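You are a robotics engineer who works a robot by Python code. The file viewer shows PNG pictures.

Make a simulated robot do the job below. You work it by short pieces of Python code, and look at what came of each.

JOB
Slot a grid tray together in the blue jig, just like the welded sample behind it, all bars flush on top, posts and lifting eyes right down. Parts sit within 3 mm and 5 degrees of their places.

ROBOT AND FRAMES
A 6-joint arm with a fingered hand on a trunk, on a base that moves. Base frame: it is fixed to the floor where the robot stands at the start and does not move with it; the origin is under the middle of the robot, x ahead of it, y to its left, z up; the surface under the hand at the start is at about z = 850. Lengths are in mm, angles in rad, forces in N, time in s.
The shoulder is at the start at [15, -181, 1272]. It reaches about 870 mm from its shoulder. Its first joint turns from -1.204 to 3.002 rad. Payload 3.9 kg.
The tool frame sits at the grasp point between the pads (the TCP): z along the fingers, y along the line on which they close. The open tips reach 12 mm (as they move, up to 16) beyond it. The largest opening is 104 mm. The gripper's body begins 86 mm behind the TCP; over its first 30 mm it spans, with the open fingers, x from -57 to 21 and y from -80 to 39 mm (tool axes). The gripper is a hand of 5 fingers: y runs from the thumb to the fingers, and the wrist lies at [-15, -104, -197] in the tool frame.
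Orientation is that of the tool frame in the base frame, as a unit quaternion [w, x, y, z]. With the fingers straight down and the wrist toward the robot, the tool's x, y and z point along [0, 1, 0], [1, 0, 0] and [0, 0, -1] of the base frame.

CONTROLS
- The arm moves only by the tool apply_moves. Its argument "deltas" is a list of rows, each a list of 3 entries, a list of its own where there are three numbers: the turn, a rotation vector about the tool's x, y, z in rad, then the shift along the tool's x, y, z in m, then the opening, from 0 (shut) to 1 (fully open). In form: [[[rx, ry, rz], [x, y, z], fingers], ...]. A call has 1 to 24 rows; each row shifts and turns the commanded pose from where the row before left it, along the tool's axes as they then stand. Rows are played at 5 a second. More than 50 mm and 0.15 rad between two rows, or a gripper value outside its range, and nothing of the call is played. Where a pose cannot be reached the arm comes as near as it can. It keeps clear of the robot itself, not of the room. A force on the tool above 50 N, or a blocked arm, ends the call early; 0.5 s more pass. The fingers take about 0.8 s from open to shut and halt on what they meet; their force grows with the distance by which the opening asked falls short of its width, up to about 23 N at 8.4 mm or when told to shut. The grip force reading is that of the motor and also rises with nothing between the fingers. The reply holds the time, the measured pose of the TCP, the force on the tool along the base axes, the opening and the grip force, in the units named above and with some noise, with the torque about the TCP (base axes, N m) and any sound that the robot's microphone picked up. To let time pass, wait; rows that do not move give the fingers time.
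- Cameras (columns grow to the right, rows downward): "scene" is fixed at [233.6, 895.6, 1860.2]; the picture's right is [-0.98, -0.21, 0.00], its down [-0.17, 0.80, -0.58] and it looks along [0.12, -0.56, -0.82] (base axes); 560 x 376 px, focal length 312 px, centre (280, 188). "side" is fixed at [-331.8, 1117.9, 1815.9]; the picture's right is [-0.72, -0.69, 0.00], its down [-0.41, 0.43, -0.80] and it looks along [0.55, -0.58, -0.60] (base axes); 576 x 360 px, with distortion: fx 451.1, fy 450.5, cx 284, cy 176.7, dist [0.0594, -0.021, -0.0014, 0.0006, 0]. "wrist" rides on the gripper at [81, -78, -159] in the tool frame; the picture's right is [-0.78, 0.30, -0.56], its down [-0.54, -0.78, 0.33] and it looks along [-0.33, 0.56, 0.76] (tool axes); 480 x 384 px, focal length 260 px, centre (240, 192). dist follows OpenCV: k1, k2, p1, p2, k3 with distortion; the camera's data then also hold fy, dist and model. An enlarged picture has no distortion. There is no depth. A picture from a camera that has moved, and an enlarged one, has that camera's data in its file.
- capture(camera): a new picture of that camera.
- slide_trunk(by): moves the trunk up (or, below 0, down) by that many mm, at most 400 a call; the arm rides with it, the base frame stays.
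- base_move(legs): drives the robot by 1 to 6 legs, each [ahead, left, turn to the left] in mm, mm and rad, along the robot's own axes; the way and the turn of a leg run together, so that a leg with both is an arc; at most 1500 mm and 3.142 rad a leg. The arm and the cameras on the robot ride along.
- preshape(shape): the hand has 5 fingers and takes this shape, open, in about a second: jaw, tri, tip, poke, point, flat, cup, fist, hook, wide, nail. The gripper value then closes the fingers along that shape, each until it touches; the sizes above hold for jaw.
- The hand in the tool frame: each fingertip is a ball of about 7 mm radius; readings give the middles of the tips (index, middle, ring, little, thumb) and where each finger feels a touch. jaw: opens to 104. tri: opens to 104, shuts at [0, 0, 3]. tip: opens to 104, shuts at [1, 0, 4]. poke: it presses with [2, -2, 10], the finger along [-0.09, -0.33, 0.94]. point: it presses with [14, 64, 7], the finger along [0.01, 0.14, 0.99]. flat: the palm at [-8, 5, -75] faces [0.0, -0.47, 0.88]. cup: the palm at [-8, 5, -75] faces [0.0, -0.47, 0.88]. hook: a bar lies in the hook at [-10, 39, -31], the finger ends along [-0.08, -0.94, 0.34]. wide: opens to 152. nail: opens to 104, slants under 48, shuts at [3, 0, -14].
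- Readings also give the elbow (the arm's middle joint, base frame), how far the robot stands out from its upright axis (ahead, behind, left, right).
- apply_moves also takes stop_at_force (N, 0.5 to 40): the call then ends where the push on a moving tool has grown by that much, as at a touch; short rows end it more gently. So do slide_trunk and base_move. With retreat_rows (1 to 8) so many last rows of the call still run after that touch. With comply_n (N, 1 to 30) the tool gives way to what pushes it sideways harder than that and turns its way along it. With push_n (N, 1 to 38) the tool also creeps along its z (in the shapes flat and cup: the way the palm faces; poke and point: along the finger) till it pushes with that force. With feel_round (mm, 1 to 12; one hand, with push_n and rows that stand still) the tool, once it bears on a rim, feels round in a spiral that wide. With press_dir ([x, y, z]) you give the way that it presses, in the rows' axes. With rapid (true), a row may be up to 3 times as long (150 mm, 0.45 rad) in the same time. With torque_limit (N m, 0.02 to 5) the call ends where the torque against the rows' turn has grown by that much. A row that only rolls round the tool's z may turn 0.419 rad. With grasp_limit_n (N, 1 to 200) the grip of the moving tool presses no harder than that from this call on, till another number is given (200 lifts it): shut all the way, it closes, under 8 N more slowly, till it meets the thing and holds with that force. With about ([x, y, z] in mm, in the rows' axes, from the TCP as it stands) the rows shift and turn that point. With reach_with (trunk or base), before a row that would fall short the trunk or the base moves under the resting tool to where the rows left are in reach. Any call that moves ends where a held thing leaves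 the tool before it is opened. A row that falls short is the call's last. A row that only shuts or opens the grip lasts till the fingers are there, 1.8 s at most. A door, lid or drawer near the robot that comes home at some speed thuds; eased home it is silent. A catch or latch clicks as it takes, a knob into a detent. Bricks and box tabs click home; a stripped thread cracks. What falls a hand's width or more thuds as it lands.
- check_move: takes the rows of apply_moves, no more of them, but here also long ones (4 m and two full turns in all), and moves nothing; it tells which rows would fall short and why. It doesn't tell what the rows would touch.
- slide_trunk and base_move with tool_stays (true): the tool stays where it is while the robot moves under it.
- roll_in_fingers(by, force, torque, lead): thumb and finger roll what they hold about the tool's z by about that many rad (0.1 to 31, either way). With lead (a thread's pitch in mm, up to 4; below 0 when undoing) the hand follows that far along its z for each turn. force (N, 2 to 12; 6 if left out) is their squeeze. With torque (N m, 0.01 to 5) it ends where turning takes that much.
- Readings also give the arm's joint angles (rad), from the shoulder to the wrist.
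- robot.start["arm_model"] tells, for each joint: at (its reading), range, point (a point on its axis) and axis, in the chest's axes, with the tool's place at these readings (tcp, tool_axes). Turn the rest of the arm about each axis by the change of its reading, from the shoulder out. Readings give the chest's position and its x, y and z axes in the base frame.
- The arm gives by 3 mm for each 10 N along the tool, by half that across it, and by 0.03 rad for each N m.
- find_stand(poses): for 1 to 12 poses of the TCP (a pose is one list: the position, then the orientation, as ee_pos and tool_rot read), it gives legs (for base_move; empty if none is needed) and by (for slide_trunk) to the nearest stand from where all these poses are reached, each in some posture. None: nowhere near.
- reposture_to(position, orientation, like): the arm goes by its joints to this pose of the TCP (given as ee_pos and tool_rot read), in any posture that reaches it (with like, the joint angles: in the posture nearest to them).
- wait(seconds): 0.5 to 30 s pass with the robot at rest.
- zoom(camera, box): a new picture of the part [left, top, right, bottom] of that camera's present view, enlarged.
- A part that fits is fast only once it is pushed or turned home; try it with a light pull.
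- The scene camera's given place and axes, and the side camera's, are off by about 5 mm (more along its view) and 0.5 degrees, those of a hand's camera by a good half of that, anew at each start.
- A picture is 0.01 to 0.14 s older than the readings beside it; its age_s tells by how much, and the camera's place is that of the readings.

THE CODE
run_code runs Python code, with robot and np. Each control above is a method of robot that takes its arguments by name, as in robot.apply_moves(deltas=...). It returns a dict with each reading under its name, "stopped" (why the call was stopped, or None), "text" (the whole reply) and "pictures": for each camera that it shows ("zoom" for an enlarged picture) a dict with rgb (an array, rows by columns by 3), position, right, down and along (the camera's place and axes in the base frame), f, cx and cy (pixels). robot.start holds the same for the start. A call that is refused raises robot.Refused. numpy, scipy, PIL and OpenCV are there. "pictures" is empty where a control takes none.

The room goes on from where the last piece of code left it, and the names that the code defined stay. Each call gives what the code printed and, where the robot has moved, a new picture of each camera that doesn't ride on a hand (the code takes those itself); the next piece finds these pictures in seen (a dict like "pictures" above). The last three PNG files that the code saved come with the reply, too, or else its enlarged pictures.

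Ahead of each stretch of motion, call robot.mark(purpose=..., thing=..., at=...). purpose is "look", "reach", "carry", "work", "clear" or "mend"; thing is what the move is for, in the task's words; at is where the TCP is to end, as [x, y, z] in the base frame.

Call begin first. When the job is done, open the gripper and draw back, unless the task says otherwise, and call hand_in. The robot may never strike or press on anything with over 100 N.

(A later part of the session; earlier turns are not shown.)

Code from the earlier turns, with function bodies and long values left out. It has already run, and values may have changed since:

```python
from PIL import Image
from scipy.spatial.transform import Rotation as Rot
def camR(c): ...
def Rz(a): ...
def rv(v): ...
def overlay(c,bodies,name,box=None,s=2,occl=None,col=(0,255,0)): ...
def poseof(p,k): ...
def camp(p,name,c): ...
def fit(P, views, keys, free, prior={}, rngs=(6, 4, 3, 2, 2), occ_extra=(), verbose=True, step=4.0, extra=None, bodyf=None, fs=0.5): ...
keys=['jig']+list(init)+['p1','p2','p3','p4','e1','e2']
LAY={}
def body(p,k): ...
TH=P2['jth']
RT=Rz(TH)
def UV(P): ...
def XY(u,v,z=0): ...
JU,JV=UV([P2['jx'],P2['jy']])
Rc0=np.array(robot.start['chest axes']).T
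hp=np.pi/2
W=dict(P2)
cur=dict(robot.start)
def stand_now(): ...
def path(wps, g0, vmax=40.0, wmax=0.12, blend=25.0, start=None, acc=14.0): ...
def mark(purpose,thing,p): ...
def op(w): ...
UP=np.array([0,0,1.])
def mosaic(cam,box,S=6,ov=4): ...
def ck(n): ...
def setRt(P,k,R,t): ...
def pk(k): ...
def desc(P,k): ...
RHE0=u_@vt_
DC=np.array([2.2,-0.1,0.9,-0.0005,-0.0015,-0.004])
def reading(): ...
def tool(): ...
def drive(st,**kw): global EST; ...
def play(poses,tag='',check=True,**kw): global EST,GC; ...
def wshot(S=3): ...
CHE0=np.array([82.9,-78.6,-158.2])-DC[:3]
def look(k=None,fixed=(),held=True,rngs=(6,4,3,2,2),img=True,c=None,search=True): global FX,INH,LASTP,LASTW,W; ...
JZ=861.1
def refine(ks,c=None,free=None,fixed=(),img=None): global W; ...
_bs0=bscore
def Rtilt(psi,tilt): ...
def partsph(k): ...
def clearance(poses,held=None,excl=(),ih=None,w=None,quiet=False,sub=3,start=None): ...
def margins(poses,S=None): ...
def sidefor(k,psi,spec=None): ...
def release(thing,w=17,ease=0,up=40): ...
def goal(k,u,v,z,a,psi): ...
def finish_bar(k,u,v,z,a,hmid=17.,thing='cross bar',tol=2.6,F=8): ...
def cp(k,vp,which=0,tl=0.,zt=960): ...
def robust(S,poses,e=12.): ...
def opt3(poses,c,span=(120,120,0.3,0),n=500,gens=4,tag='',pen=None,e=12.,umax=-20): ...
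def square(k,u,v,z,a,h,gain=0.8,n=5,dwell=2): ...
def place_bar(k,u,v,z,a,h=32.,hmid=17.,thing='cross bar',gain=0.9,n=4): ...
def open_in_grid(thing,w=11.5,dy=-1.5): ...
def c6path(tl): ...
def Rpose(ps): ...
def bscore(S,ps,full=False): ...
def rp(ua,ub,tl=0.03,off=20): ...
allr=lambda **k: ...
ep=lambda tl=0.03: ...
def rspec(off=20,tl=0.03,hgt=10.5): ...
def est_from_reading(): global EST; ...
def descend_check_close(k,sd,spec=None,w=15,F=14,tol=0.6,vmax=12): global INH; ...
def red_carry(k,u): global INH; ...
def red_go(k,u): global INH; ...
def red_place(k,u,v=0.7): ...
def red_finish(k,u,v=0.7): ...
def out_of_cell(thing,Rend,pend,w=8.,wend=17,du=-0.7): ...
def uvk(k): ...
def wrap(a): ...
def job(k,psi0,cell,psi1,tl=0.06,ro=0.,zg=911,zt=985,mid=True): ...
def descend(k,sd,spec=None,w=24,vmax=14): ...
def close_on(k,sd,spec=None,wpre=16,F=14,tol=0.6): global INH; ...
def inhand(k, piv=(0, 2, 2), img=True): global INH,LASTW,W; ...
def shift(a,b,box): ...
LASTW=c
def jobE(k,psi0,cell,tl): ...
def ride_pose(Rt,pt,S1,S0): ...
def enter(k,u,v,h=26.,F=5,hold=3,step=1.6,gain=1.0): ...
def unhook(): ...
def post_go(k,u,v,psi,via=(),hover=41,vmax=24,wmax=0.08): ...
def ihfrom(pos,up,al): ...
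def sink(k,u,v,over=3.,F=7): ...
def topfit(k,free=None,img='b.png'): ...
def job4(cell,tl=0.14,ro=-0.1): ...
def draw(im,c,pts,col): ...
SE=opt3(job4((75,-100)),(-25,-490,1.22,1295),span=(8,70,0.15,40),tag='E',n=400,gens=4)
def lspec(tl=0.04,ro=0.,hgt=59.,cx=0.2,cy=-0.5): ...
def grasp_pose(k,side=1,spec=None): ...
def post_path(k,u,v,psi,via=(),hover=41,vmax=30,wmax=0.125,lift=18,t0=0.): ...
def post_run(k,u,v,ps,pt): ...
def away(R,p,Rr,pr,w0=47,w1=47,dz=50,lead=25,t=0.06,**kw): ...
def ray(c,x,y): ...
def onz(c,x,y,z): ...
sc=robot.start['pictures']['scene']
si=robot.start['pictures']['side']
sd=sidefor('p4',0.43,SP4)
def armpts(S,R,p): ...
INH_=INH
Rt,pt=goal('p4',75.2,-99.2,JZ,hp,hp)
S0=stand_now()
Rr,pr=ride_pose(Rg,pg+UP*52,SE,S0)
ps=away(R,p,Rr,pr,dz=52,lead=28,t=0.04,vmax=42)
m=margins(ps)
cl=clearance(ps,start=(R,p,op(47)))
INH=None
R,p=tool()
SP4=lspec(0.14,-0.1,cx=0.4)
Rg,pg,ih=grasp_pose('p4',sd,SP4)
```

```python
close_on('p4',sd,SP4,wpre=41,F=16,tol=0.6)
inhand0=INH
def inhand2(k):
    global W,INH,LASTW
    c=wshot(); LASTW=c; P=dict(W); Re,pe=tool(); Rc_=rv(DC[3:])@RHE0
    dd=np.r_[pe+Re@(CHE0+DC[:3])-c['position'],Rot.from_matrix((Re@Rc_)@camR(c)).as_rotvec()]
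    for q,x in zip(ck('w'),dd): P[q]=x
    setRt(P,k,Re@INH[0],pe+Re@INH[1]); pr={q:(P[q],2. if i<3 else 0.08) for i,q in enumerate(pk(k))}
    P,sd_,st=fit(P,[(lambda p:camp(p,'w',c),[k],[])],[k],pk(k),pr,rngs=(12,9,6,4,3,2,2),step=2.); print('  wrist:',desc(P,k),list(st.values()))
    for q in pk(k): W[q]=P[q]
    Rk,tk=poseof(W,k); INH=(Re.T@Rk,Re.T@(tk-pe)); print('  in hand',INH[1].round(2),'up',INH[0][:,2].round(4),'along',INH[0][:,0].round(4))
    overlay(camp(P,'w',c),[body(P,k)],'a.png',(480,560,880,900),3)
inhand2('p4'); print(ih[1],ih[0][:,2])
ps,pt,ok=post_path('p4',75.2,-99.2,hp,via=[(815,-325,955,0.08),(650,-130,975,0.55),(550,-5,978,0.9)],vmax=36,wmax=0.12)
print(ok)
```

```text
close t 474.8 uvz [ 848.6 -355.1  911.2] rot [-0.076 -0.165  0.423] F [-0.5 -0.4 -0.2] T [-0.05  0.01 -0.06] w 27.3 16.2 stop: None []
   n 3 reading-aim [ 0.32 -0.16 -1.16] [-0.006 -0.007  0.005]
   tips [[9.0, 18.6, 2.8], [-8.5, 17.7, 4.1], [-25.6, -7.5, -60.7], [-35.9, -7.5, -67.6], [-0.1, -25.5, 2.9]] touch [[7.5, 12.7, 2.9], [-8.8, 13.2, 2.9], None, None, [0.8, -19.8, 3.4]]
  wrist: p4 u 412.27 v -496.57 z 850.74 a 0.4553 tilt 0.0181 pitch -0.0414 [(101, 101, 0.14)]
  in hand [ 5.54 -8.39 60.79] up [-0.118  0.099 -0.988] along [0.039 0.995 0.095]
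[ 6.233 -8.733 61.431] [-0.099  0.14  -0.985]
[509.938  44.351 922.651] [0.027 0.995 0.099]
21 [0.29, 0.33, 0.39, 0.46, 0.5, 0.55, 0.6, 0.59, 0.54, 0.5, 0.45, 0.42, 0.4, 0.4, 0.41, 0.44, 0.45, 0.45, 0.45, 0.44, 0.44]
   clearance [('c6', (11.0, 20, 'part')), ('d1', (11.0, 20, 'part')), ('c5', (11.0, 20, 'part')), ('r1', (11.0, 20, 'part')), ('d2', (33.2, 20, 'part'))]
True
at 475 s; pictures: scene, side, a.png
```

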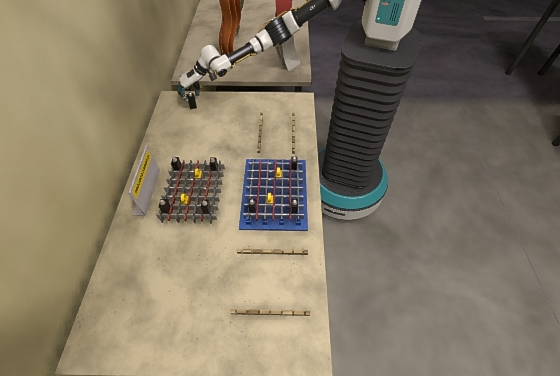

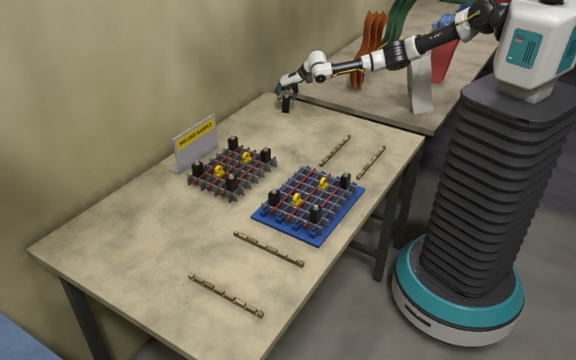

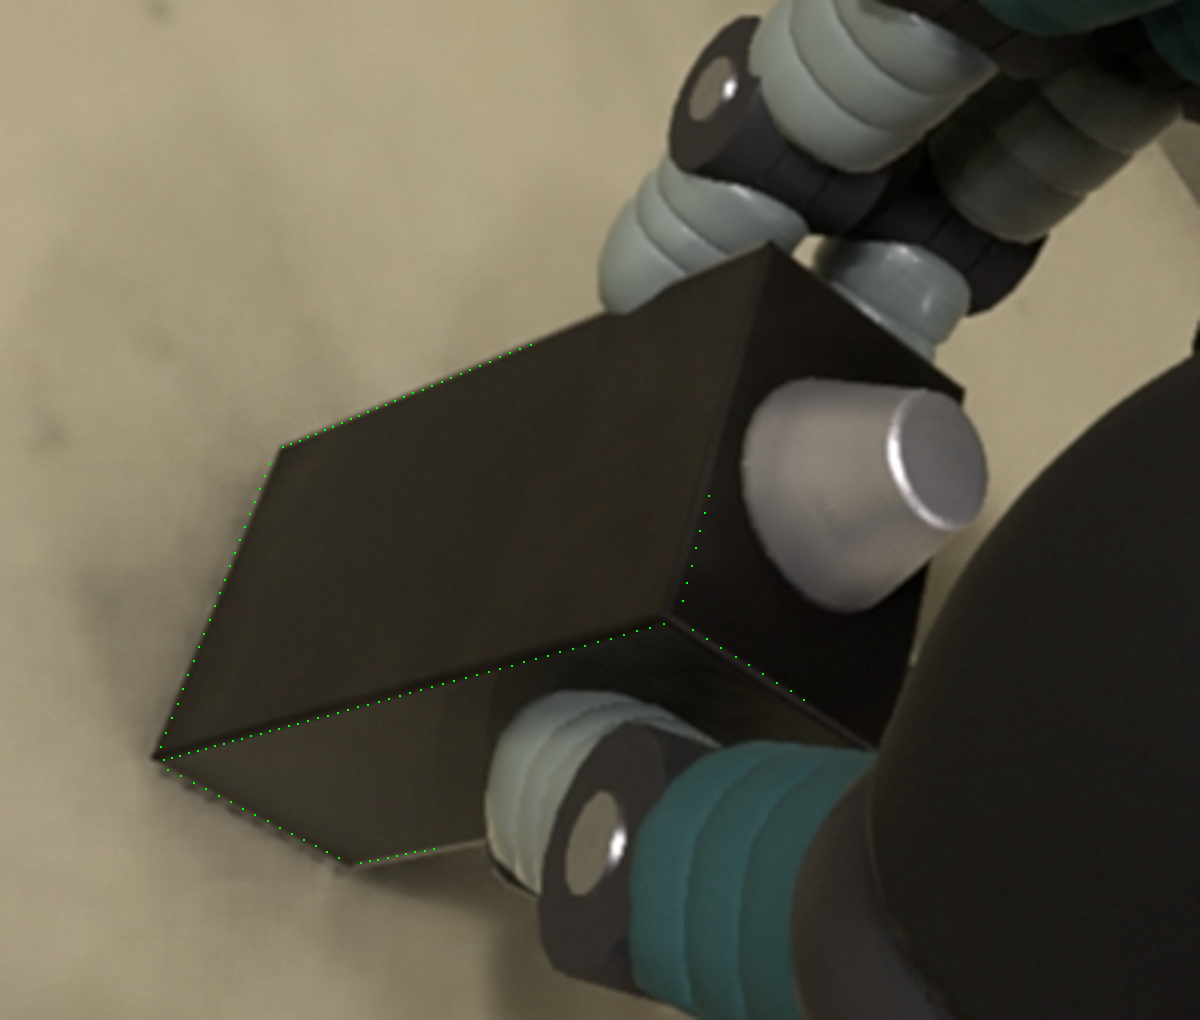

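```python
ps,pt,ok=post_path('p4',75.2,-99.2,hp,via=[(815,-325,955,0.08),(650,-130,975,0.55),(550,-5,978,0.9)],vmax=36,wmax=0.12,hover=43)
assert ok
post_run('p4',75.2,-99.2,ps,pt)
```

```text
[509.938  44.351 922.651] [0.027 0.995 0.099]
21 [0.29, 0.33, 0.39, 0.46, 0.5, 0.55, 0.6, 0.59, 0.54, 0.5, 0.45, 0.42, 0.4, 0.4, 0.41, 0.44, 0.45, 0.45, 0.45, 0.44, 0.44]
   clearance [('c6', (13.0, 20, 'part')), ('d1', (13.0, 20, 'part')), ('c5', (13.0, 20, 'part')), ('r1', (13.0, 20, 'part')), ('d2', (33.9, 20, 'part'))]
carry t 479.8 uvz [508.9  44.5 961.8] rot [-0.026 -0.174  1.537] F [ 1.4  0.5 -1.5] T [0.05 0.05 0.01] w 26.4 15.7 stop: None []
   n 22 reading-aim [-0.99  0.12 -3.85] [-0.003 -0.007  0.003]
[[8.6, 17.4, 4.3], [-8.5, 17.7, 4.1], [-24.8, -5.2, -64.8], [-37.2, -6.1, -69.7], [-0.1, -25.5, 2.9]] [[8.9, 12.4, 2.2], [-8.8, 12.9, 4.5], None, None, [0.2, -19.9, 2.8]]
  seen-reading [-1.58 -0.75 -2.46] [ 0.001 -0.002 -0.002] seen-aim [-2.57 -0.63 -6.31] [-0.002 -0.009  0.   ] scores [1732, 1731, 1729, 1718, 1670, 1414]
  wrist: p4 u 72.06 v -100.05 z 896.84 a 1.5720 tilt 0.0076 pitch -0.0022 [(84, 85, 0.15)]
  all:   p4 u 71.62 v -100.67 z 898.98 a 1.5648 tilt -0.0049 pitch -0.0095 [(84, 84, 0.18), (26, 28, 0.66), (60, 60, 0.19)]
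  in hand [ 6.95 -9.01 59.37] up [-0.123  0.087 -0.989] along [0.031 0.996 0.084]
   end errors [[-3.68, -1.46, 37.73], [-3.48, -1.47, 38.03]]
at 480 s; pictures: scene, side, a.png, b.png
```

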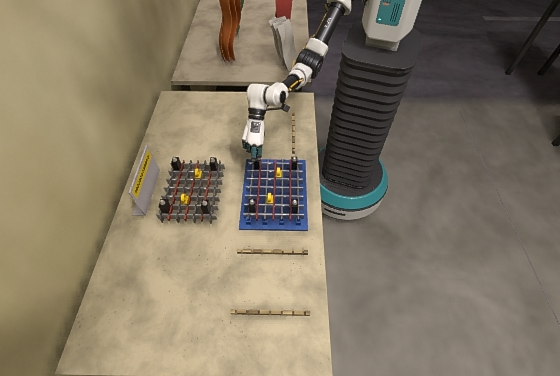

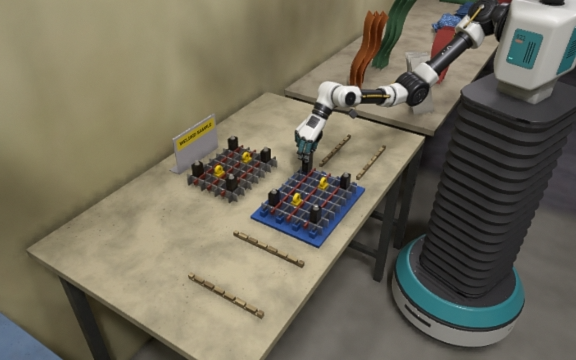

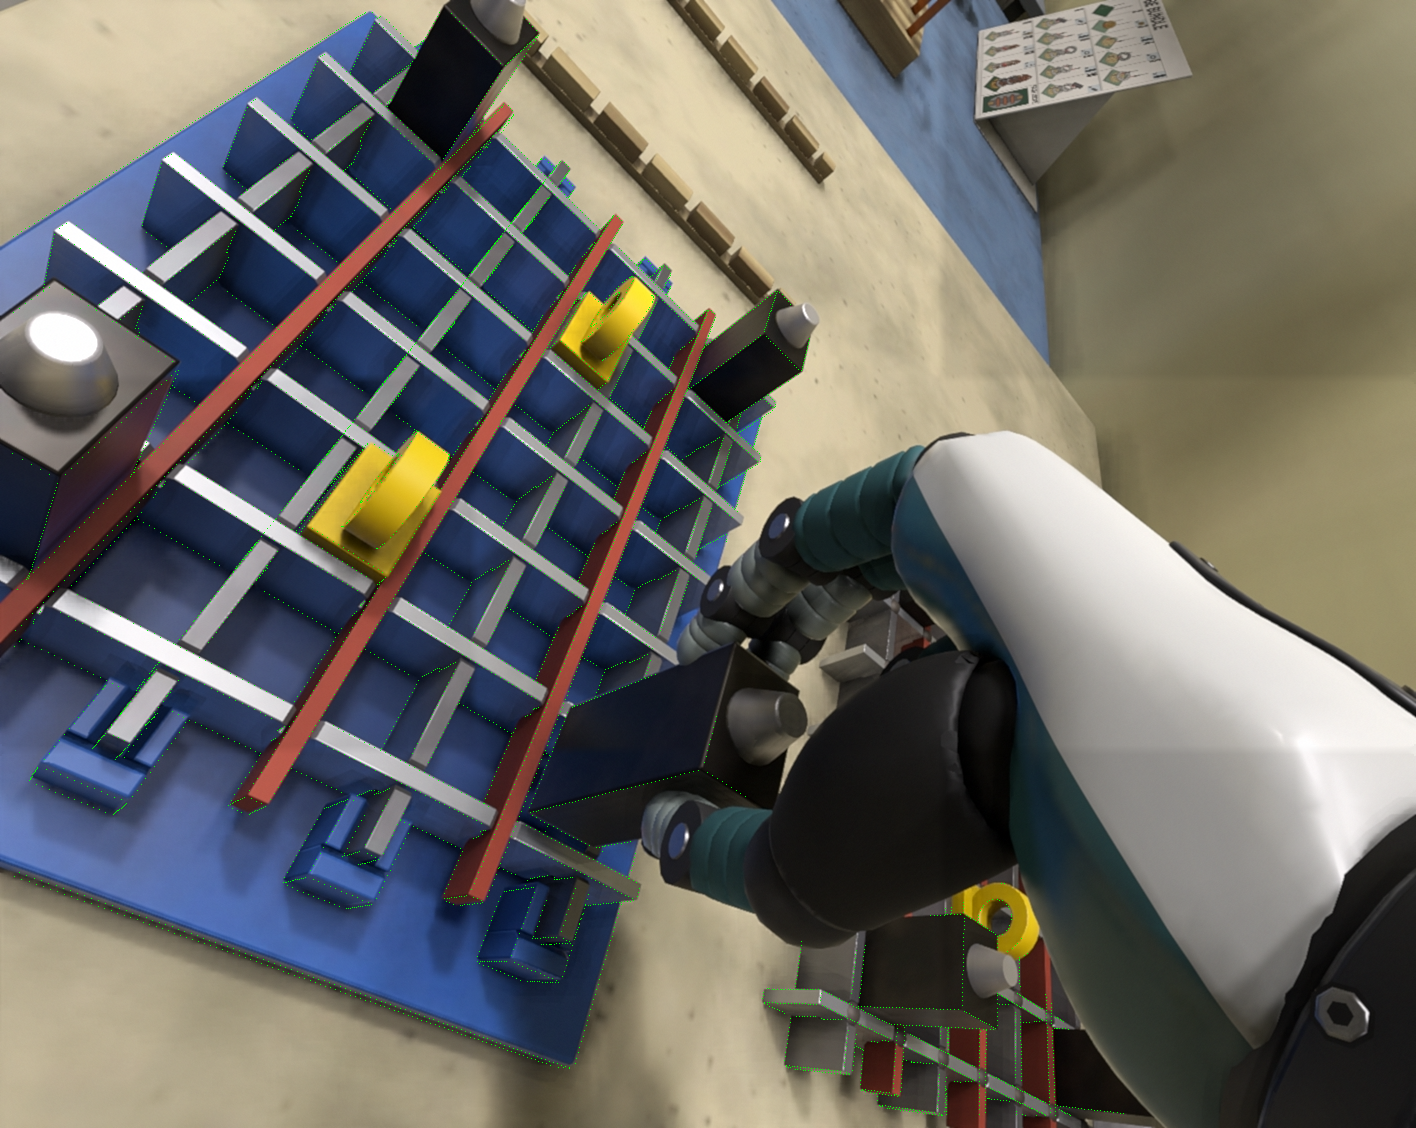

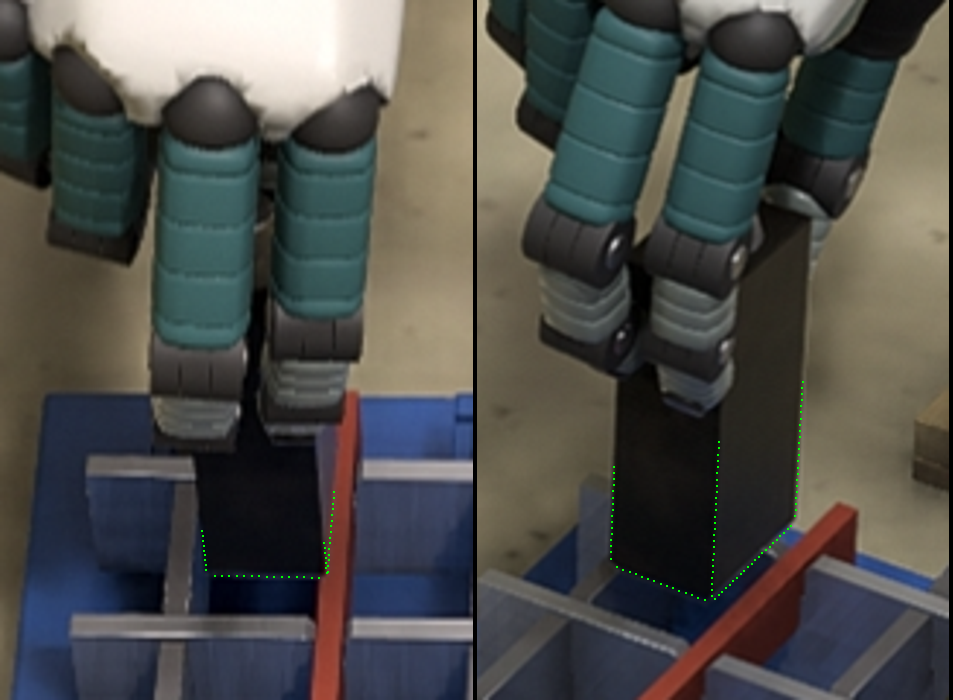

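```python
R,p=tool(); INH=(INH[0],INH[1]+R.T@XY(0.2,0.3,-0.9))
sink('p4',75.2,-99.2,over=2.,F=7)
```

```text
sink t 483.0 uvz [513.   46.9 924.1] rot [-0.033 -0.165  1.548] F [-1.1  0.3  0.6] T [-0.04 -0.01 -0.01] w 26.4 15.9 stop: None []
   n 14 reading-aim [1.96 1.49 3.76] [-0.002 -0.002  0.006]
   tips [[8.6, 17.4, 4.3], [-8.5, 17.7, 4.1], [-24.8, -5.2, -64.8], [-37.2, -6.1, -69.7], [-0.1, -25.5, 2.9]] [[8.6, 12.8, 2.9], [-9.1, 13.5, 3.7], None, None, [0.2, -21.7, 3.3]]
  seen-reading [-1.45 -0.64 -2.17] [ 0.    -0.002 -0.003] seen-aim [0.51 0.85 1.59] [-0.002 -0.004  0.003] scores [1351, 1347, 1343, 1303, 1180, 940]
  wrist: p4 u 75.73 v -98.39 z 860.68 a 1.5800 tilt -0.0027 pitch -0.0020 [(35, 35, 0.06)]
  all:   p4 u 75.26 v -98.86 z 860.78 a 1.5761 tilt 0.0024 pitch 0.0024 [(35, 35, 0.08), (10, 10, 0.1)]
  in hand [ 7.53 -9.18 60.12] up [-0.129  0.088 -0.988] along [0.034 0.996 0.084]
   end errors [[0.14, 0.35, -0.29], [-0.03, 0.34, -0.36]]
at 483 s; pictures: scene, side, a.png, b.png
```

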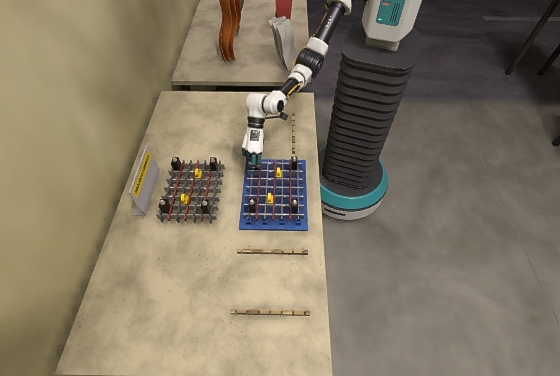

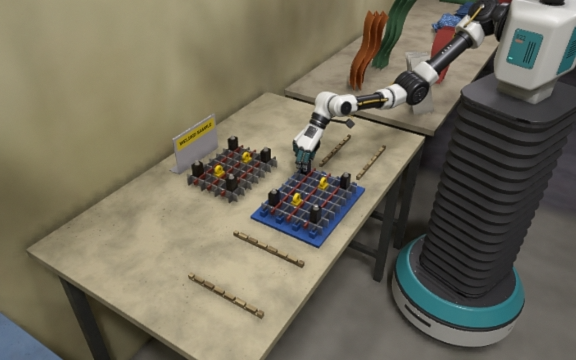

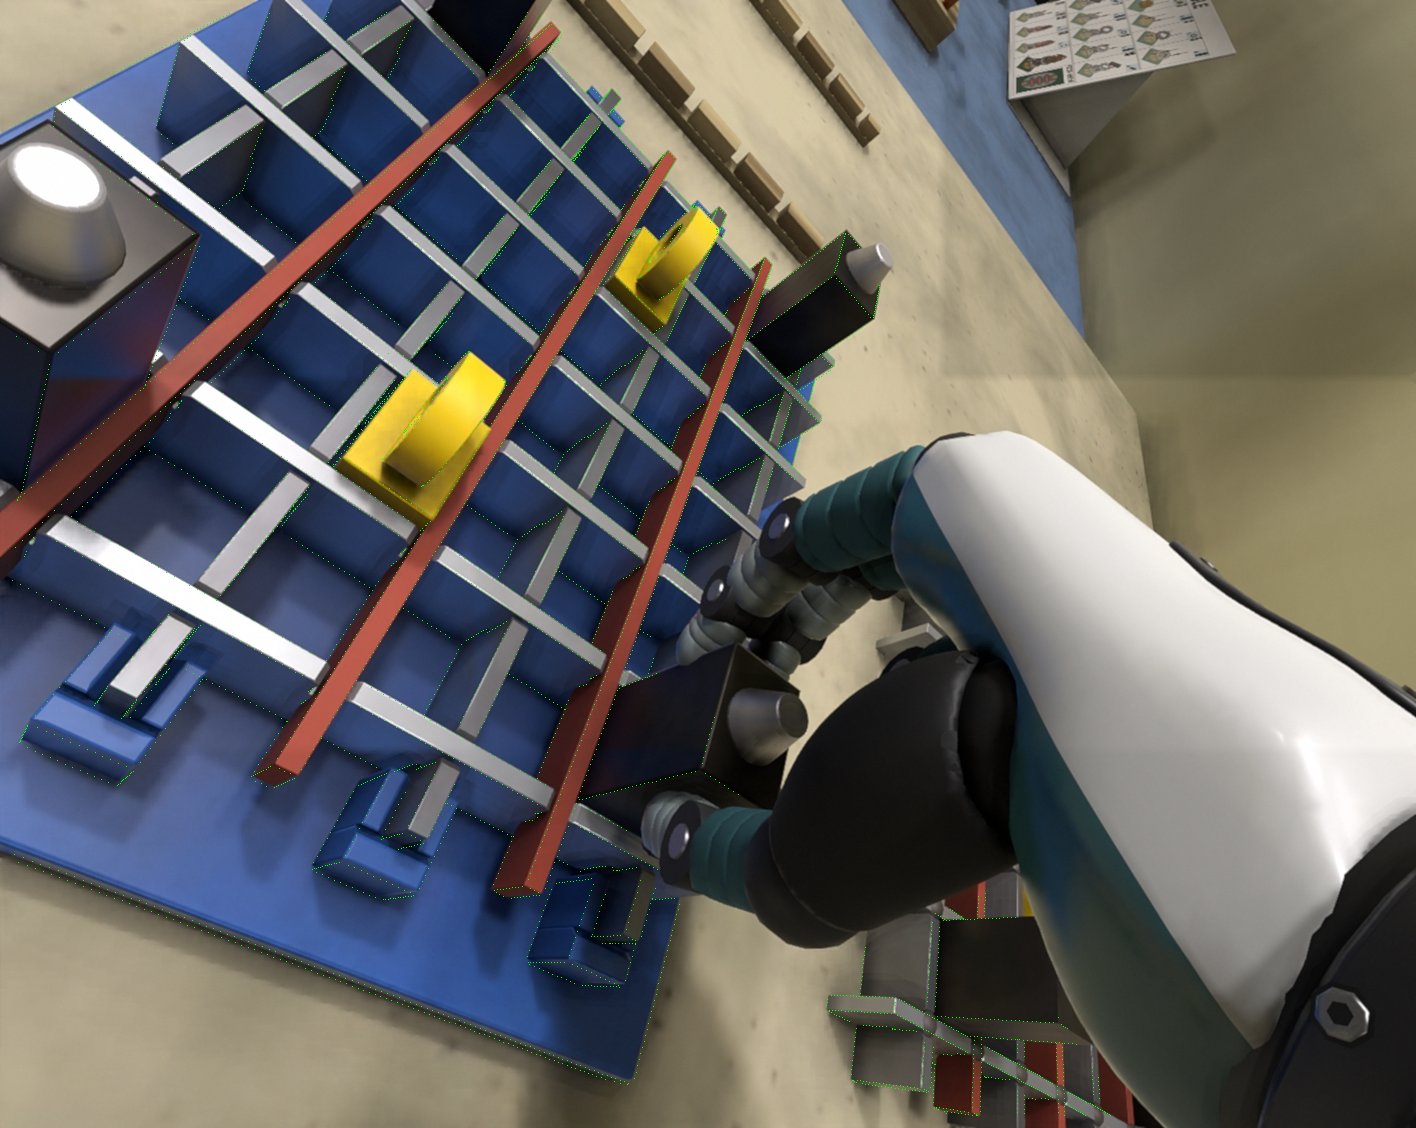

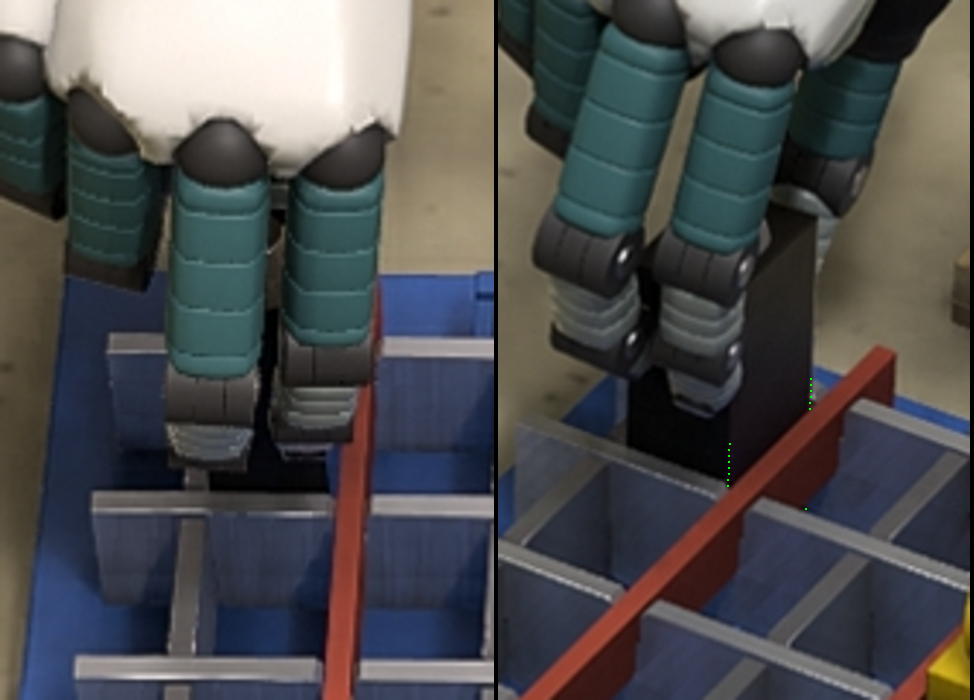

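```python
setRt(W,'p4',Rz(TH+hp),XY(JU+75.4,JV-98.8,JZ))
R,p=tool(); Re=Rtilt(hp-0.15,0.1); pe=XY(515,-75,1040)
ps=path([(R,p+UP*28+XY(0,-1.5,0),op(54)),(R,p+UP*55+XY(0,-14,0),op(58)),(Re,pe,op(70))],op(52),vmax=30,acc=7,blend=12)
m=margins(ps); print(len(ps),m); cl=clearance(ps,start=(R,p,op(52))); assert cl[0][1][0]>3 and min(m)>0.15
mark('clear','post',pe)
play([(R,p,op(52))],'open',check=False); INH=None; print(cur['fingertips'],cur.get('touch'))
play(ps,'clear')
look(None); topfit('p4');
```

```text
10 [0.44, 0.44, 0.44, 0.43, 0.43, 0.4, 0.39, 0.39, 0.4, 0.4]
   clearance [('p4', (5.4, 0, (0, -33, 3))), ('c6', (17.9, 0, (0, -34, 6))), ('d1', (19.9, 0, (0, -34, 6))), ('r1', (19.9, 0, (0, -34, 6))), ('c5', (26.2, 0, (9, 34, 6)))]
open t 484.5 uvz [511.6  47.4 922.8] rot [-0.031 -0.164  1.548] F [-0.6  0.3 -0.2] T [-0.    0.03 -0.01] w 52.3 0.0 stop: None []
   n 1 reading-aim [0.01 1.12 0.87] [0.    0.004 0.003]
[[9.3, 32.8, 4.4], [-9.7, 32.7, 3.9], [-25.3, -7.3, -56.1], [-36.5, -7.8, -63.1], [0.1, -34.2, 2.6]] None
clear t 487.0 uvz [ 517.1  -76.4 1039.6] rot [ 0.075 -0.074  1.415] F [-0.2 -0.2 -0.4] T [ 0.01 -0.01 -0.02] w 69.5 0.0 stop: None []
   n 10 reading-aim [ 2.1  -1.36 -0.4 ] [-0.003  0.009 -0.004]
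  seen-reading [-1.45 -0.71 -0.62] [-0.001 -0.003 -0.001] seen-aim [ 0.65 -2.07 -1.02] [-0.004  0.006 -0.005] scores [1841, 1841, 1839, 1836, 1834, 1819]
  fixed: p4 u 75.76 v -99.87 z 861.69 a 1.5667 tilt -0.0036 pitch 0.0137 [(132, 132, 0.14), (109, 114, 0.14)]
at 487 s; pictures: scene, side, a.png, b.png
```

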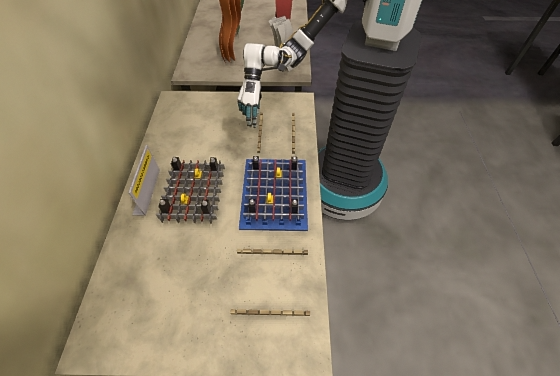

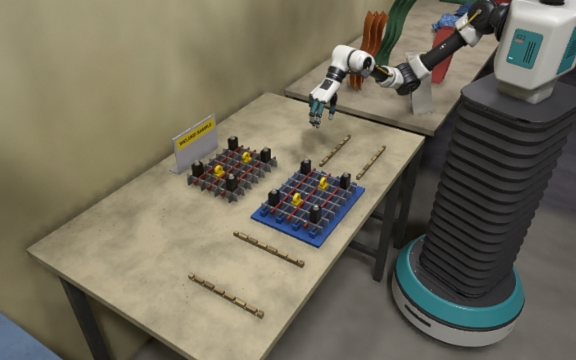

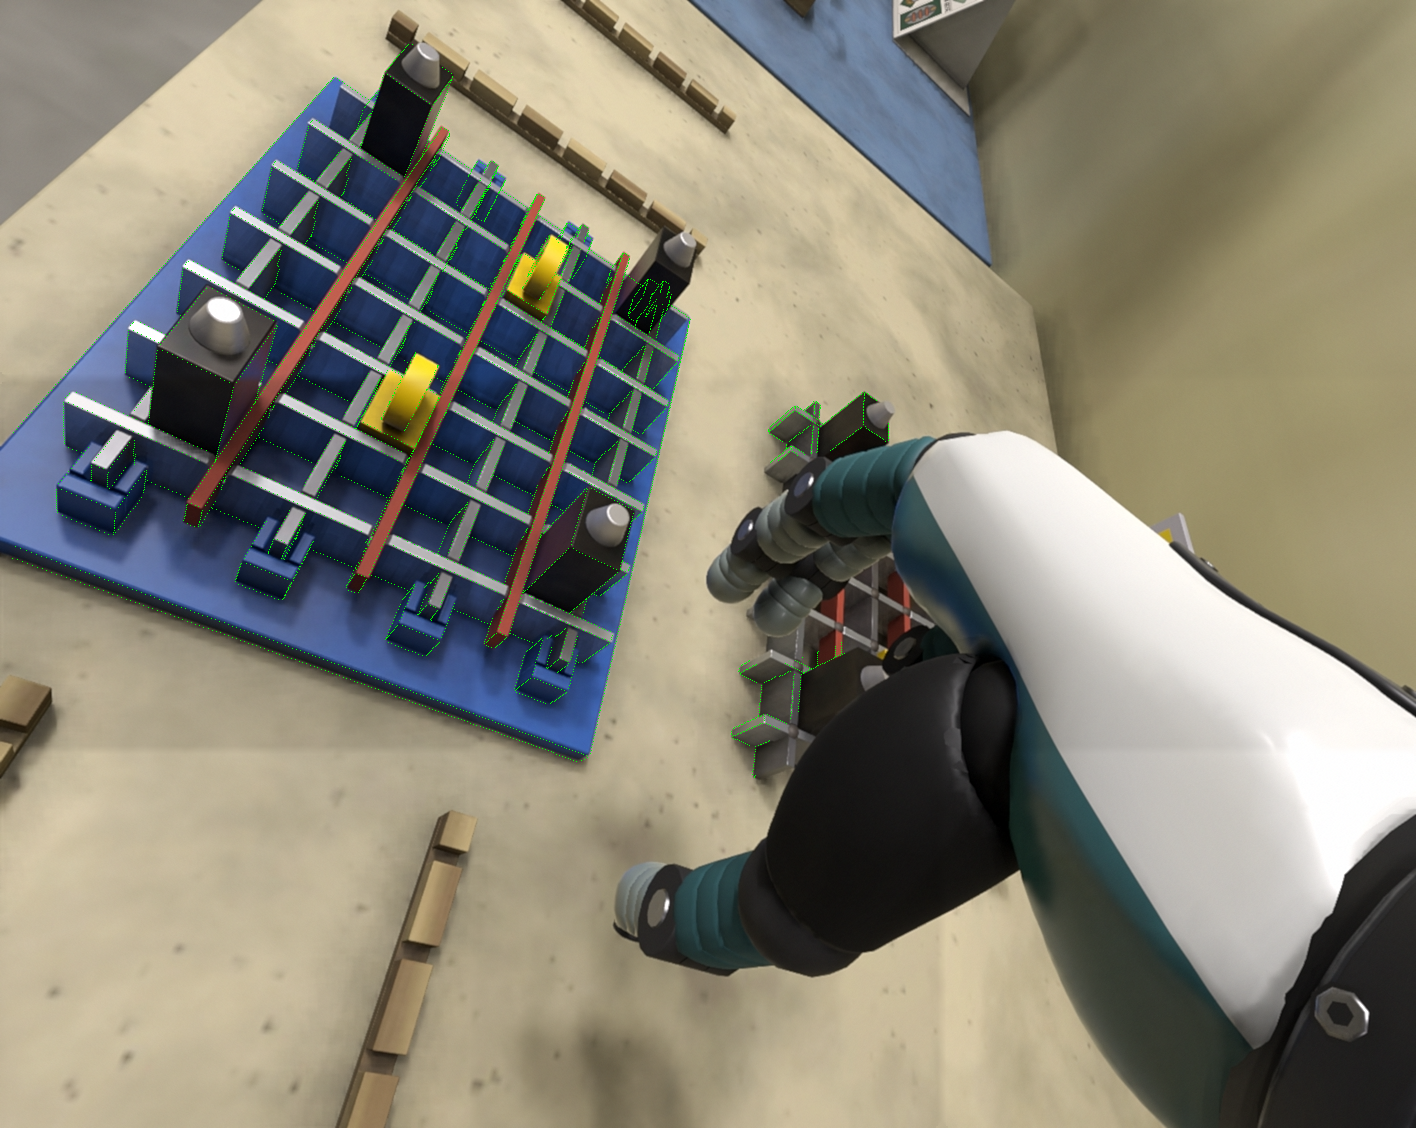

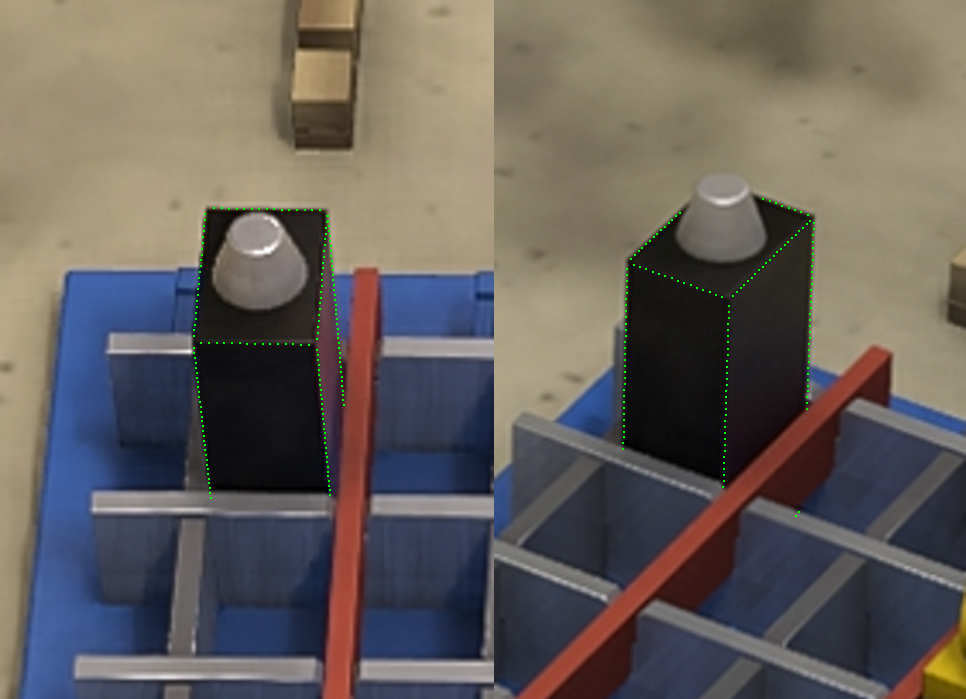

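```python
parts=[k for k in keys if k!='jig']
P=dict(LASTP); c=LASTW
fs={'scene':mosaic('scene',[150,148,318,238],6),'side':mosaic('side',[180,130,372,252],6)}
vs=[(lambda p:camp(p,'w',c),keys)]+[(lambda p,cam=cam:camp(p,cam,fs[cam]),keys) for cam in fs]
fr=[q for k in parts for q in pk(k)]
pr={q:(P[q],2. if q[-2:] in('.x','.y','.z') else 0.03) for q in fr}
Q,sd_,st=fit(P,vs,keys,fr,pr,rngs=(4,3,2,2),step=3.)
for k in parts:
    R,t=poseof(Q,k); L={'d':140,'r':140,'c':110,'p':0,'e':0}[k[0]]; H={'d':30,'r':16,'c':30,'p':75,'e':36}[k[0]]
    print(desc(Q,k),'| top at ends',[round(float((R@[s*L,0,H]+t)[2]),1) for s in(-1,1)])
Image.fromarray(fs['scene']['rgb']).save('a.png'); Image.fromarray(fs['side']['rgb']).save('b.png')
print({k:np.round(v,2).tolist() for k,v in LAY.items() if k[0] in 'pe'}, W['S.a']-TH, UV([W['S.x'],W['S.y']]))
```

```text
d1 u 90.37 v 0.25 z 861.33 a 1.5694 tilt -0.0074 pitch -0.0001 | top at ends [891.3, 891.3]
d2 u 31.87 v 0.05 z 861.43 a 1.5690 tilt -0.0576 pitch 0.0008 | top at ends [891.5, 891.3]
d3 u -30.20 v 0.07 z 861.42 a 1.5695 tilt -0.0008 pitch 0.0003 | top at ends [891.5, 891.4]
d4 u -91.51 v 0.25 z 861.41 a 1.5680 tilt 0.0449 pitch 0.0000 | top at ends [891.4, 891.4]
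r1 u 59.92 v 0.31 z 875.62 a 1.5723 tilt -0.0091 pitch 0.0003 | top at ends [891.7, 891.6]
r2 u 0.81 v 0.30 z 875.56 a 1.5709 tilt -0.0347 pitch 0.0001 | top at ends [891.6, 891.5]
r3 u -60.59 v 0.31 z 875.58 a 1.5710 tilt 0.0090 pitch -0.0000 | top at ends [891.6, 891.6]
c7 u -0.02 v 120.12 z 861.50 a 0.0051 tilt 0.0076 pitch 0.0011 | top at ends [891.6, 891.4]
c1 u -0.05 v 80.07 z 861.47 a -0.0002 tilt 0.0125 pitch 0.0011 | top at ends [891.6, 891.3]
c2 u -0.07 v 40.10 z 861.65 a 0.0006 tilt 0.0017 pitch 0.0006 | top at ends [891.7, 891.6]
c3 u -0.08 v 0.14 z 861.65 a -0.0002 tilt -0.0007 pitch 0.0007 | top at ends [891.7, 891.6]
c4 u -0.07 v -39.81 z 861.60 a 0.0016 tilt 0.0006 pitch -0.0009 | top at ends [891.5, 891.7]
c5 u -0.09 v -79.57 z 861.58 a 0.0011 tilt 0.0029 pitch -0.0006 | top at ends [891.5, 891.6]
c6 u -0.06 v -119.55 z 861.58 a 0.0009 tilt -0.0003 pitch 0.0005 | top at ends [891.6, 891.5]
p1 u -75.30 v -100.43 z 861.41 a 1.5848 tilt -0.0011 pitch 0.0142 | top at ends [936.4, 936.4]
p2 u 75.41 v 100.96 z 861.54 a 1.5905 tilt 0.0006 pitch 0.0023 | top at ends [936.5, 936.5]
p3 u -74.86 v 99.57 z 861.33 a 1.5824 tilt -0.0034 pitch 0.0031 | top at ends [936.3, 936.3]
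p4 u 75.44 v -98.85 z 861.81 a 1.5674 tilt -0.0005 pitch 0.0021 | top at ends [936.8, 936.8]
e1 u 15.49 v 60.80 z 861.66 a 1.5783 tilt 0.0082 pitch -0.0076 | top at ends [897.7, 897.7]
e2 u -14.43 v -60.80 z 861.70 a 1.5731 tilt 0.0006 pitch 0.0069 | top at ends [897.7, 897.7]
{'p1': [-75.0, -100.0, 1.57, 0.0], 'p2': [75.0, -100.0, 1.57, 0.0], 'p3': [-75.0, 100.0, 1.57, 0.0], 'p4': [75.0, 100.0, 1.57, 0.0], 'e1': [15.0, 60.0, 1.57, 0.0], 'e2': [-15.0, -60.0, 1.57, 0.0]} -0.0005640438648518431 [756.522 141.621]
at 487 s; pictures: a.png, b.png
```

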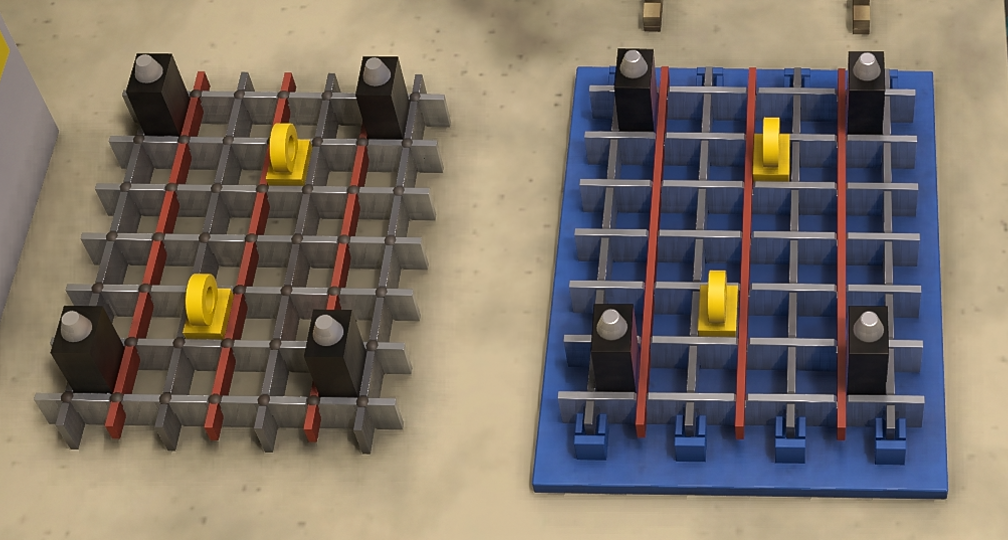

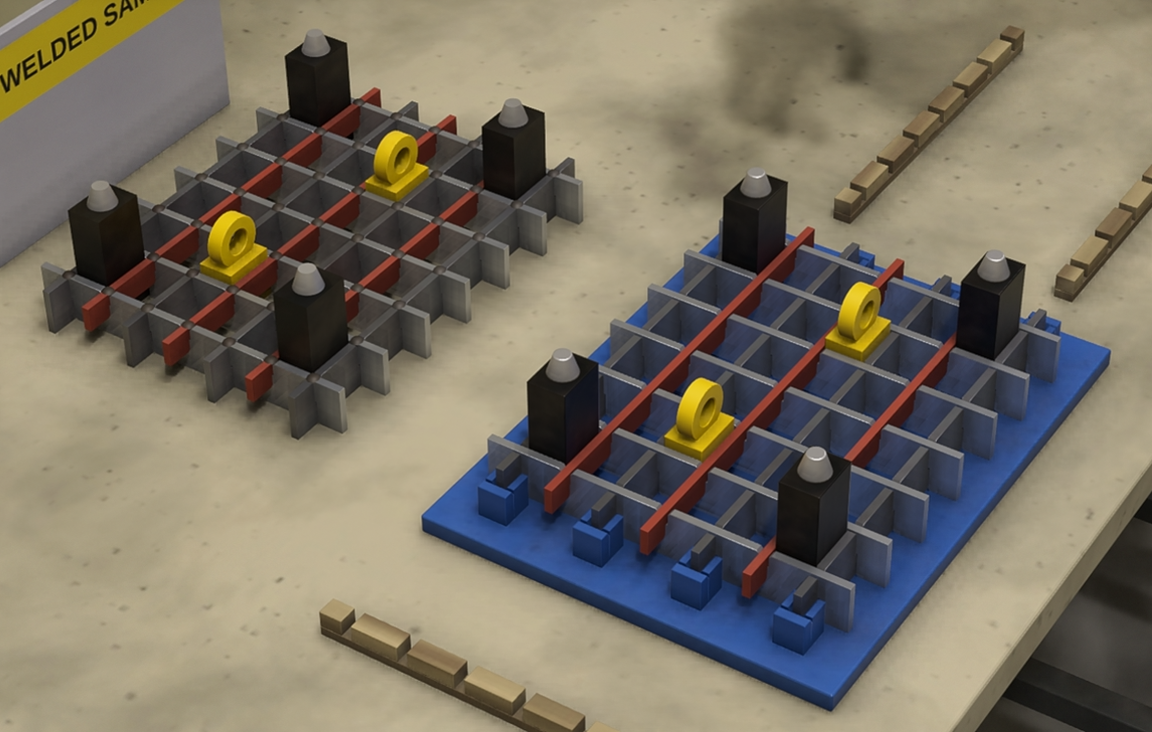

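```python
ims=[]
for cam in('scene','side'):
    a=robot.start['pictures'][cam]['rgb']; b=robot.capture(camera=cam)['pictures'][cam]['rgb']
    ims.append(np.concatenate([a[:360,:560],b[:360,:560]],1))
Image.fromarray(np.concatenate(ims,0)).resize((1680,1080),Image.LANCZOS).save('a.png')
print(cur['gripper_width'],cur.get('touch'),cur['force'])
```

```text
69.5 None [-0.2, -0.2, -0.4]
at 487 s; pictures: a.png
```

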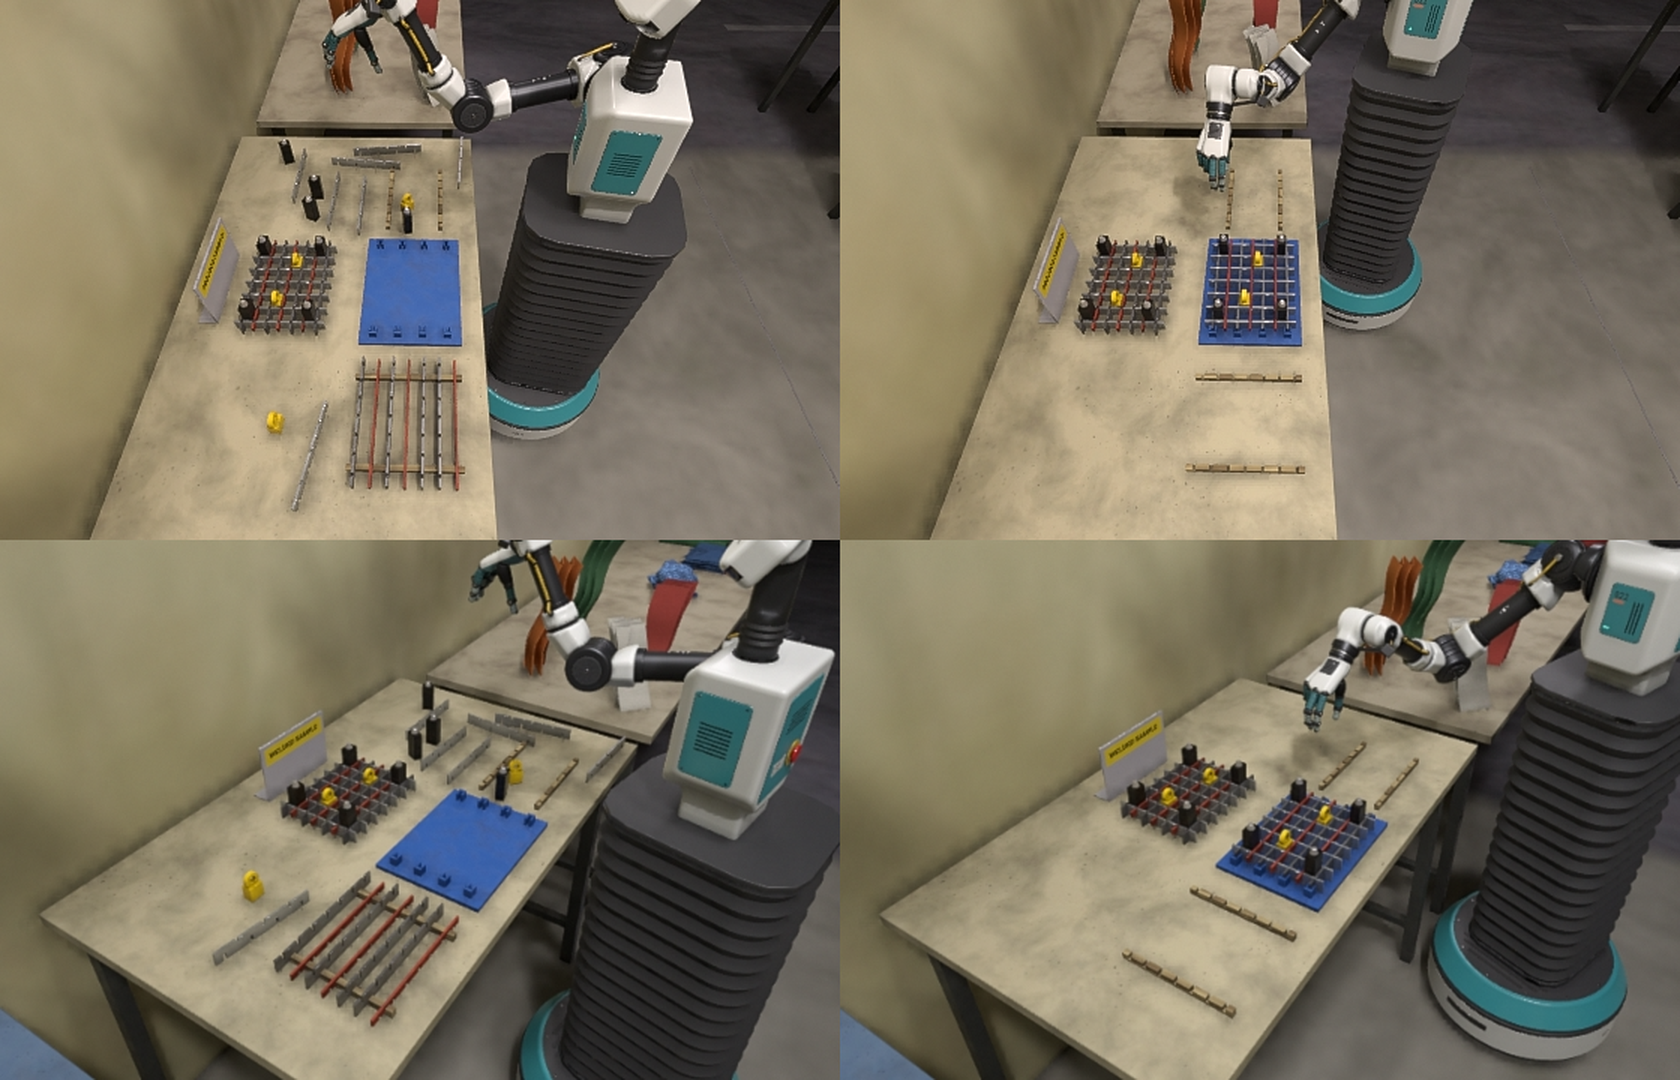

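Request:
hand_in()

```text
Handed in.
```

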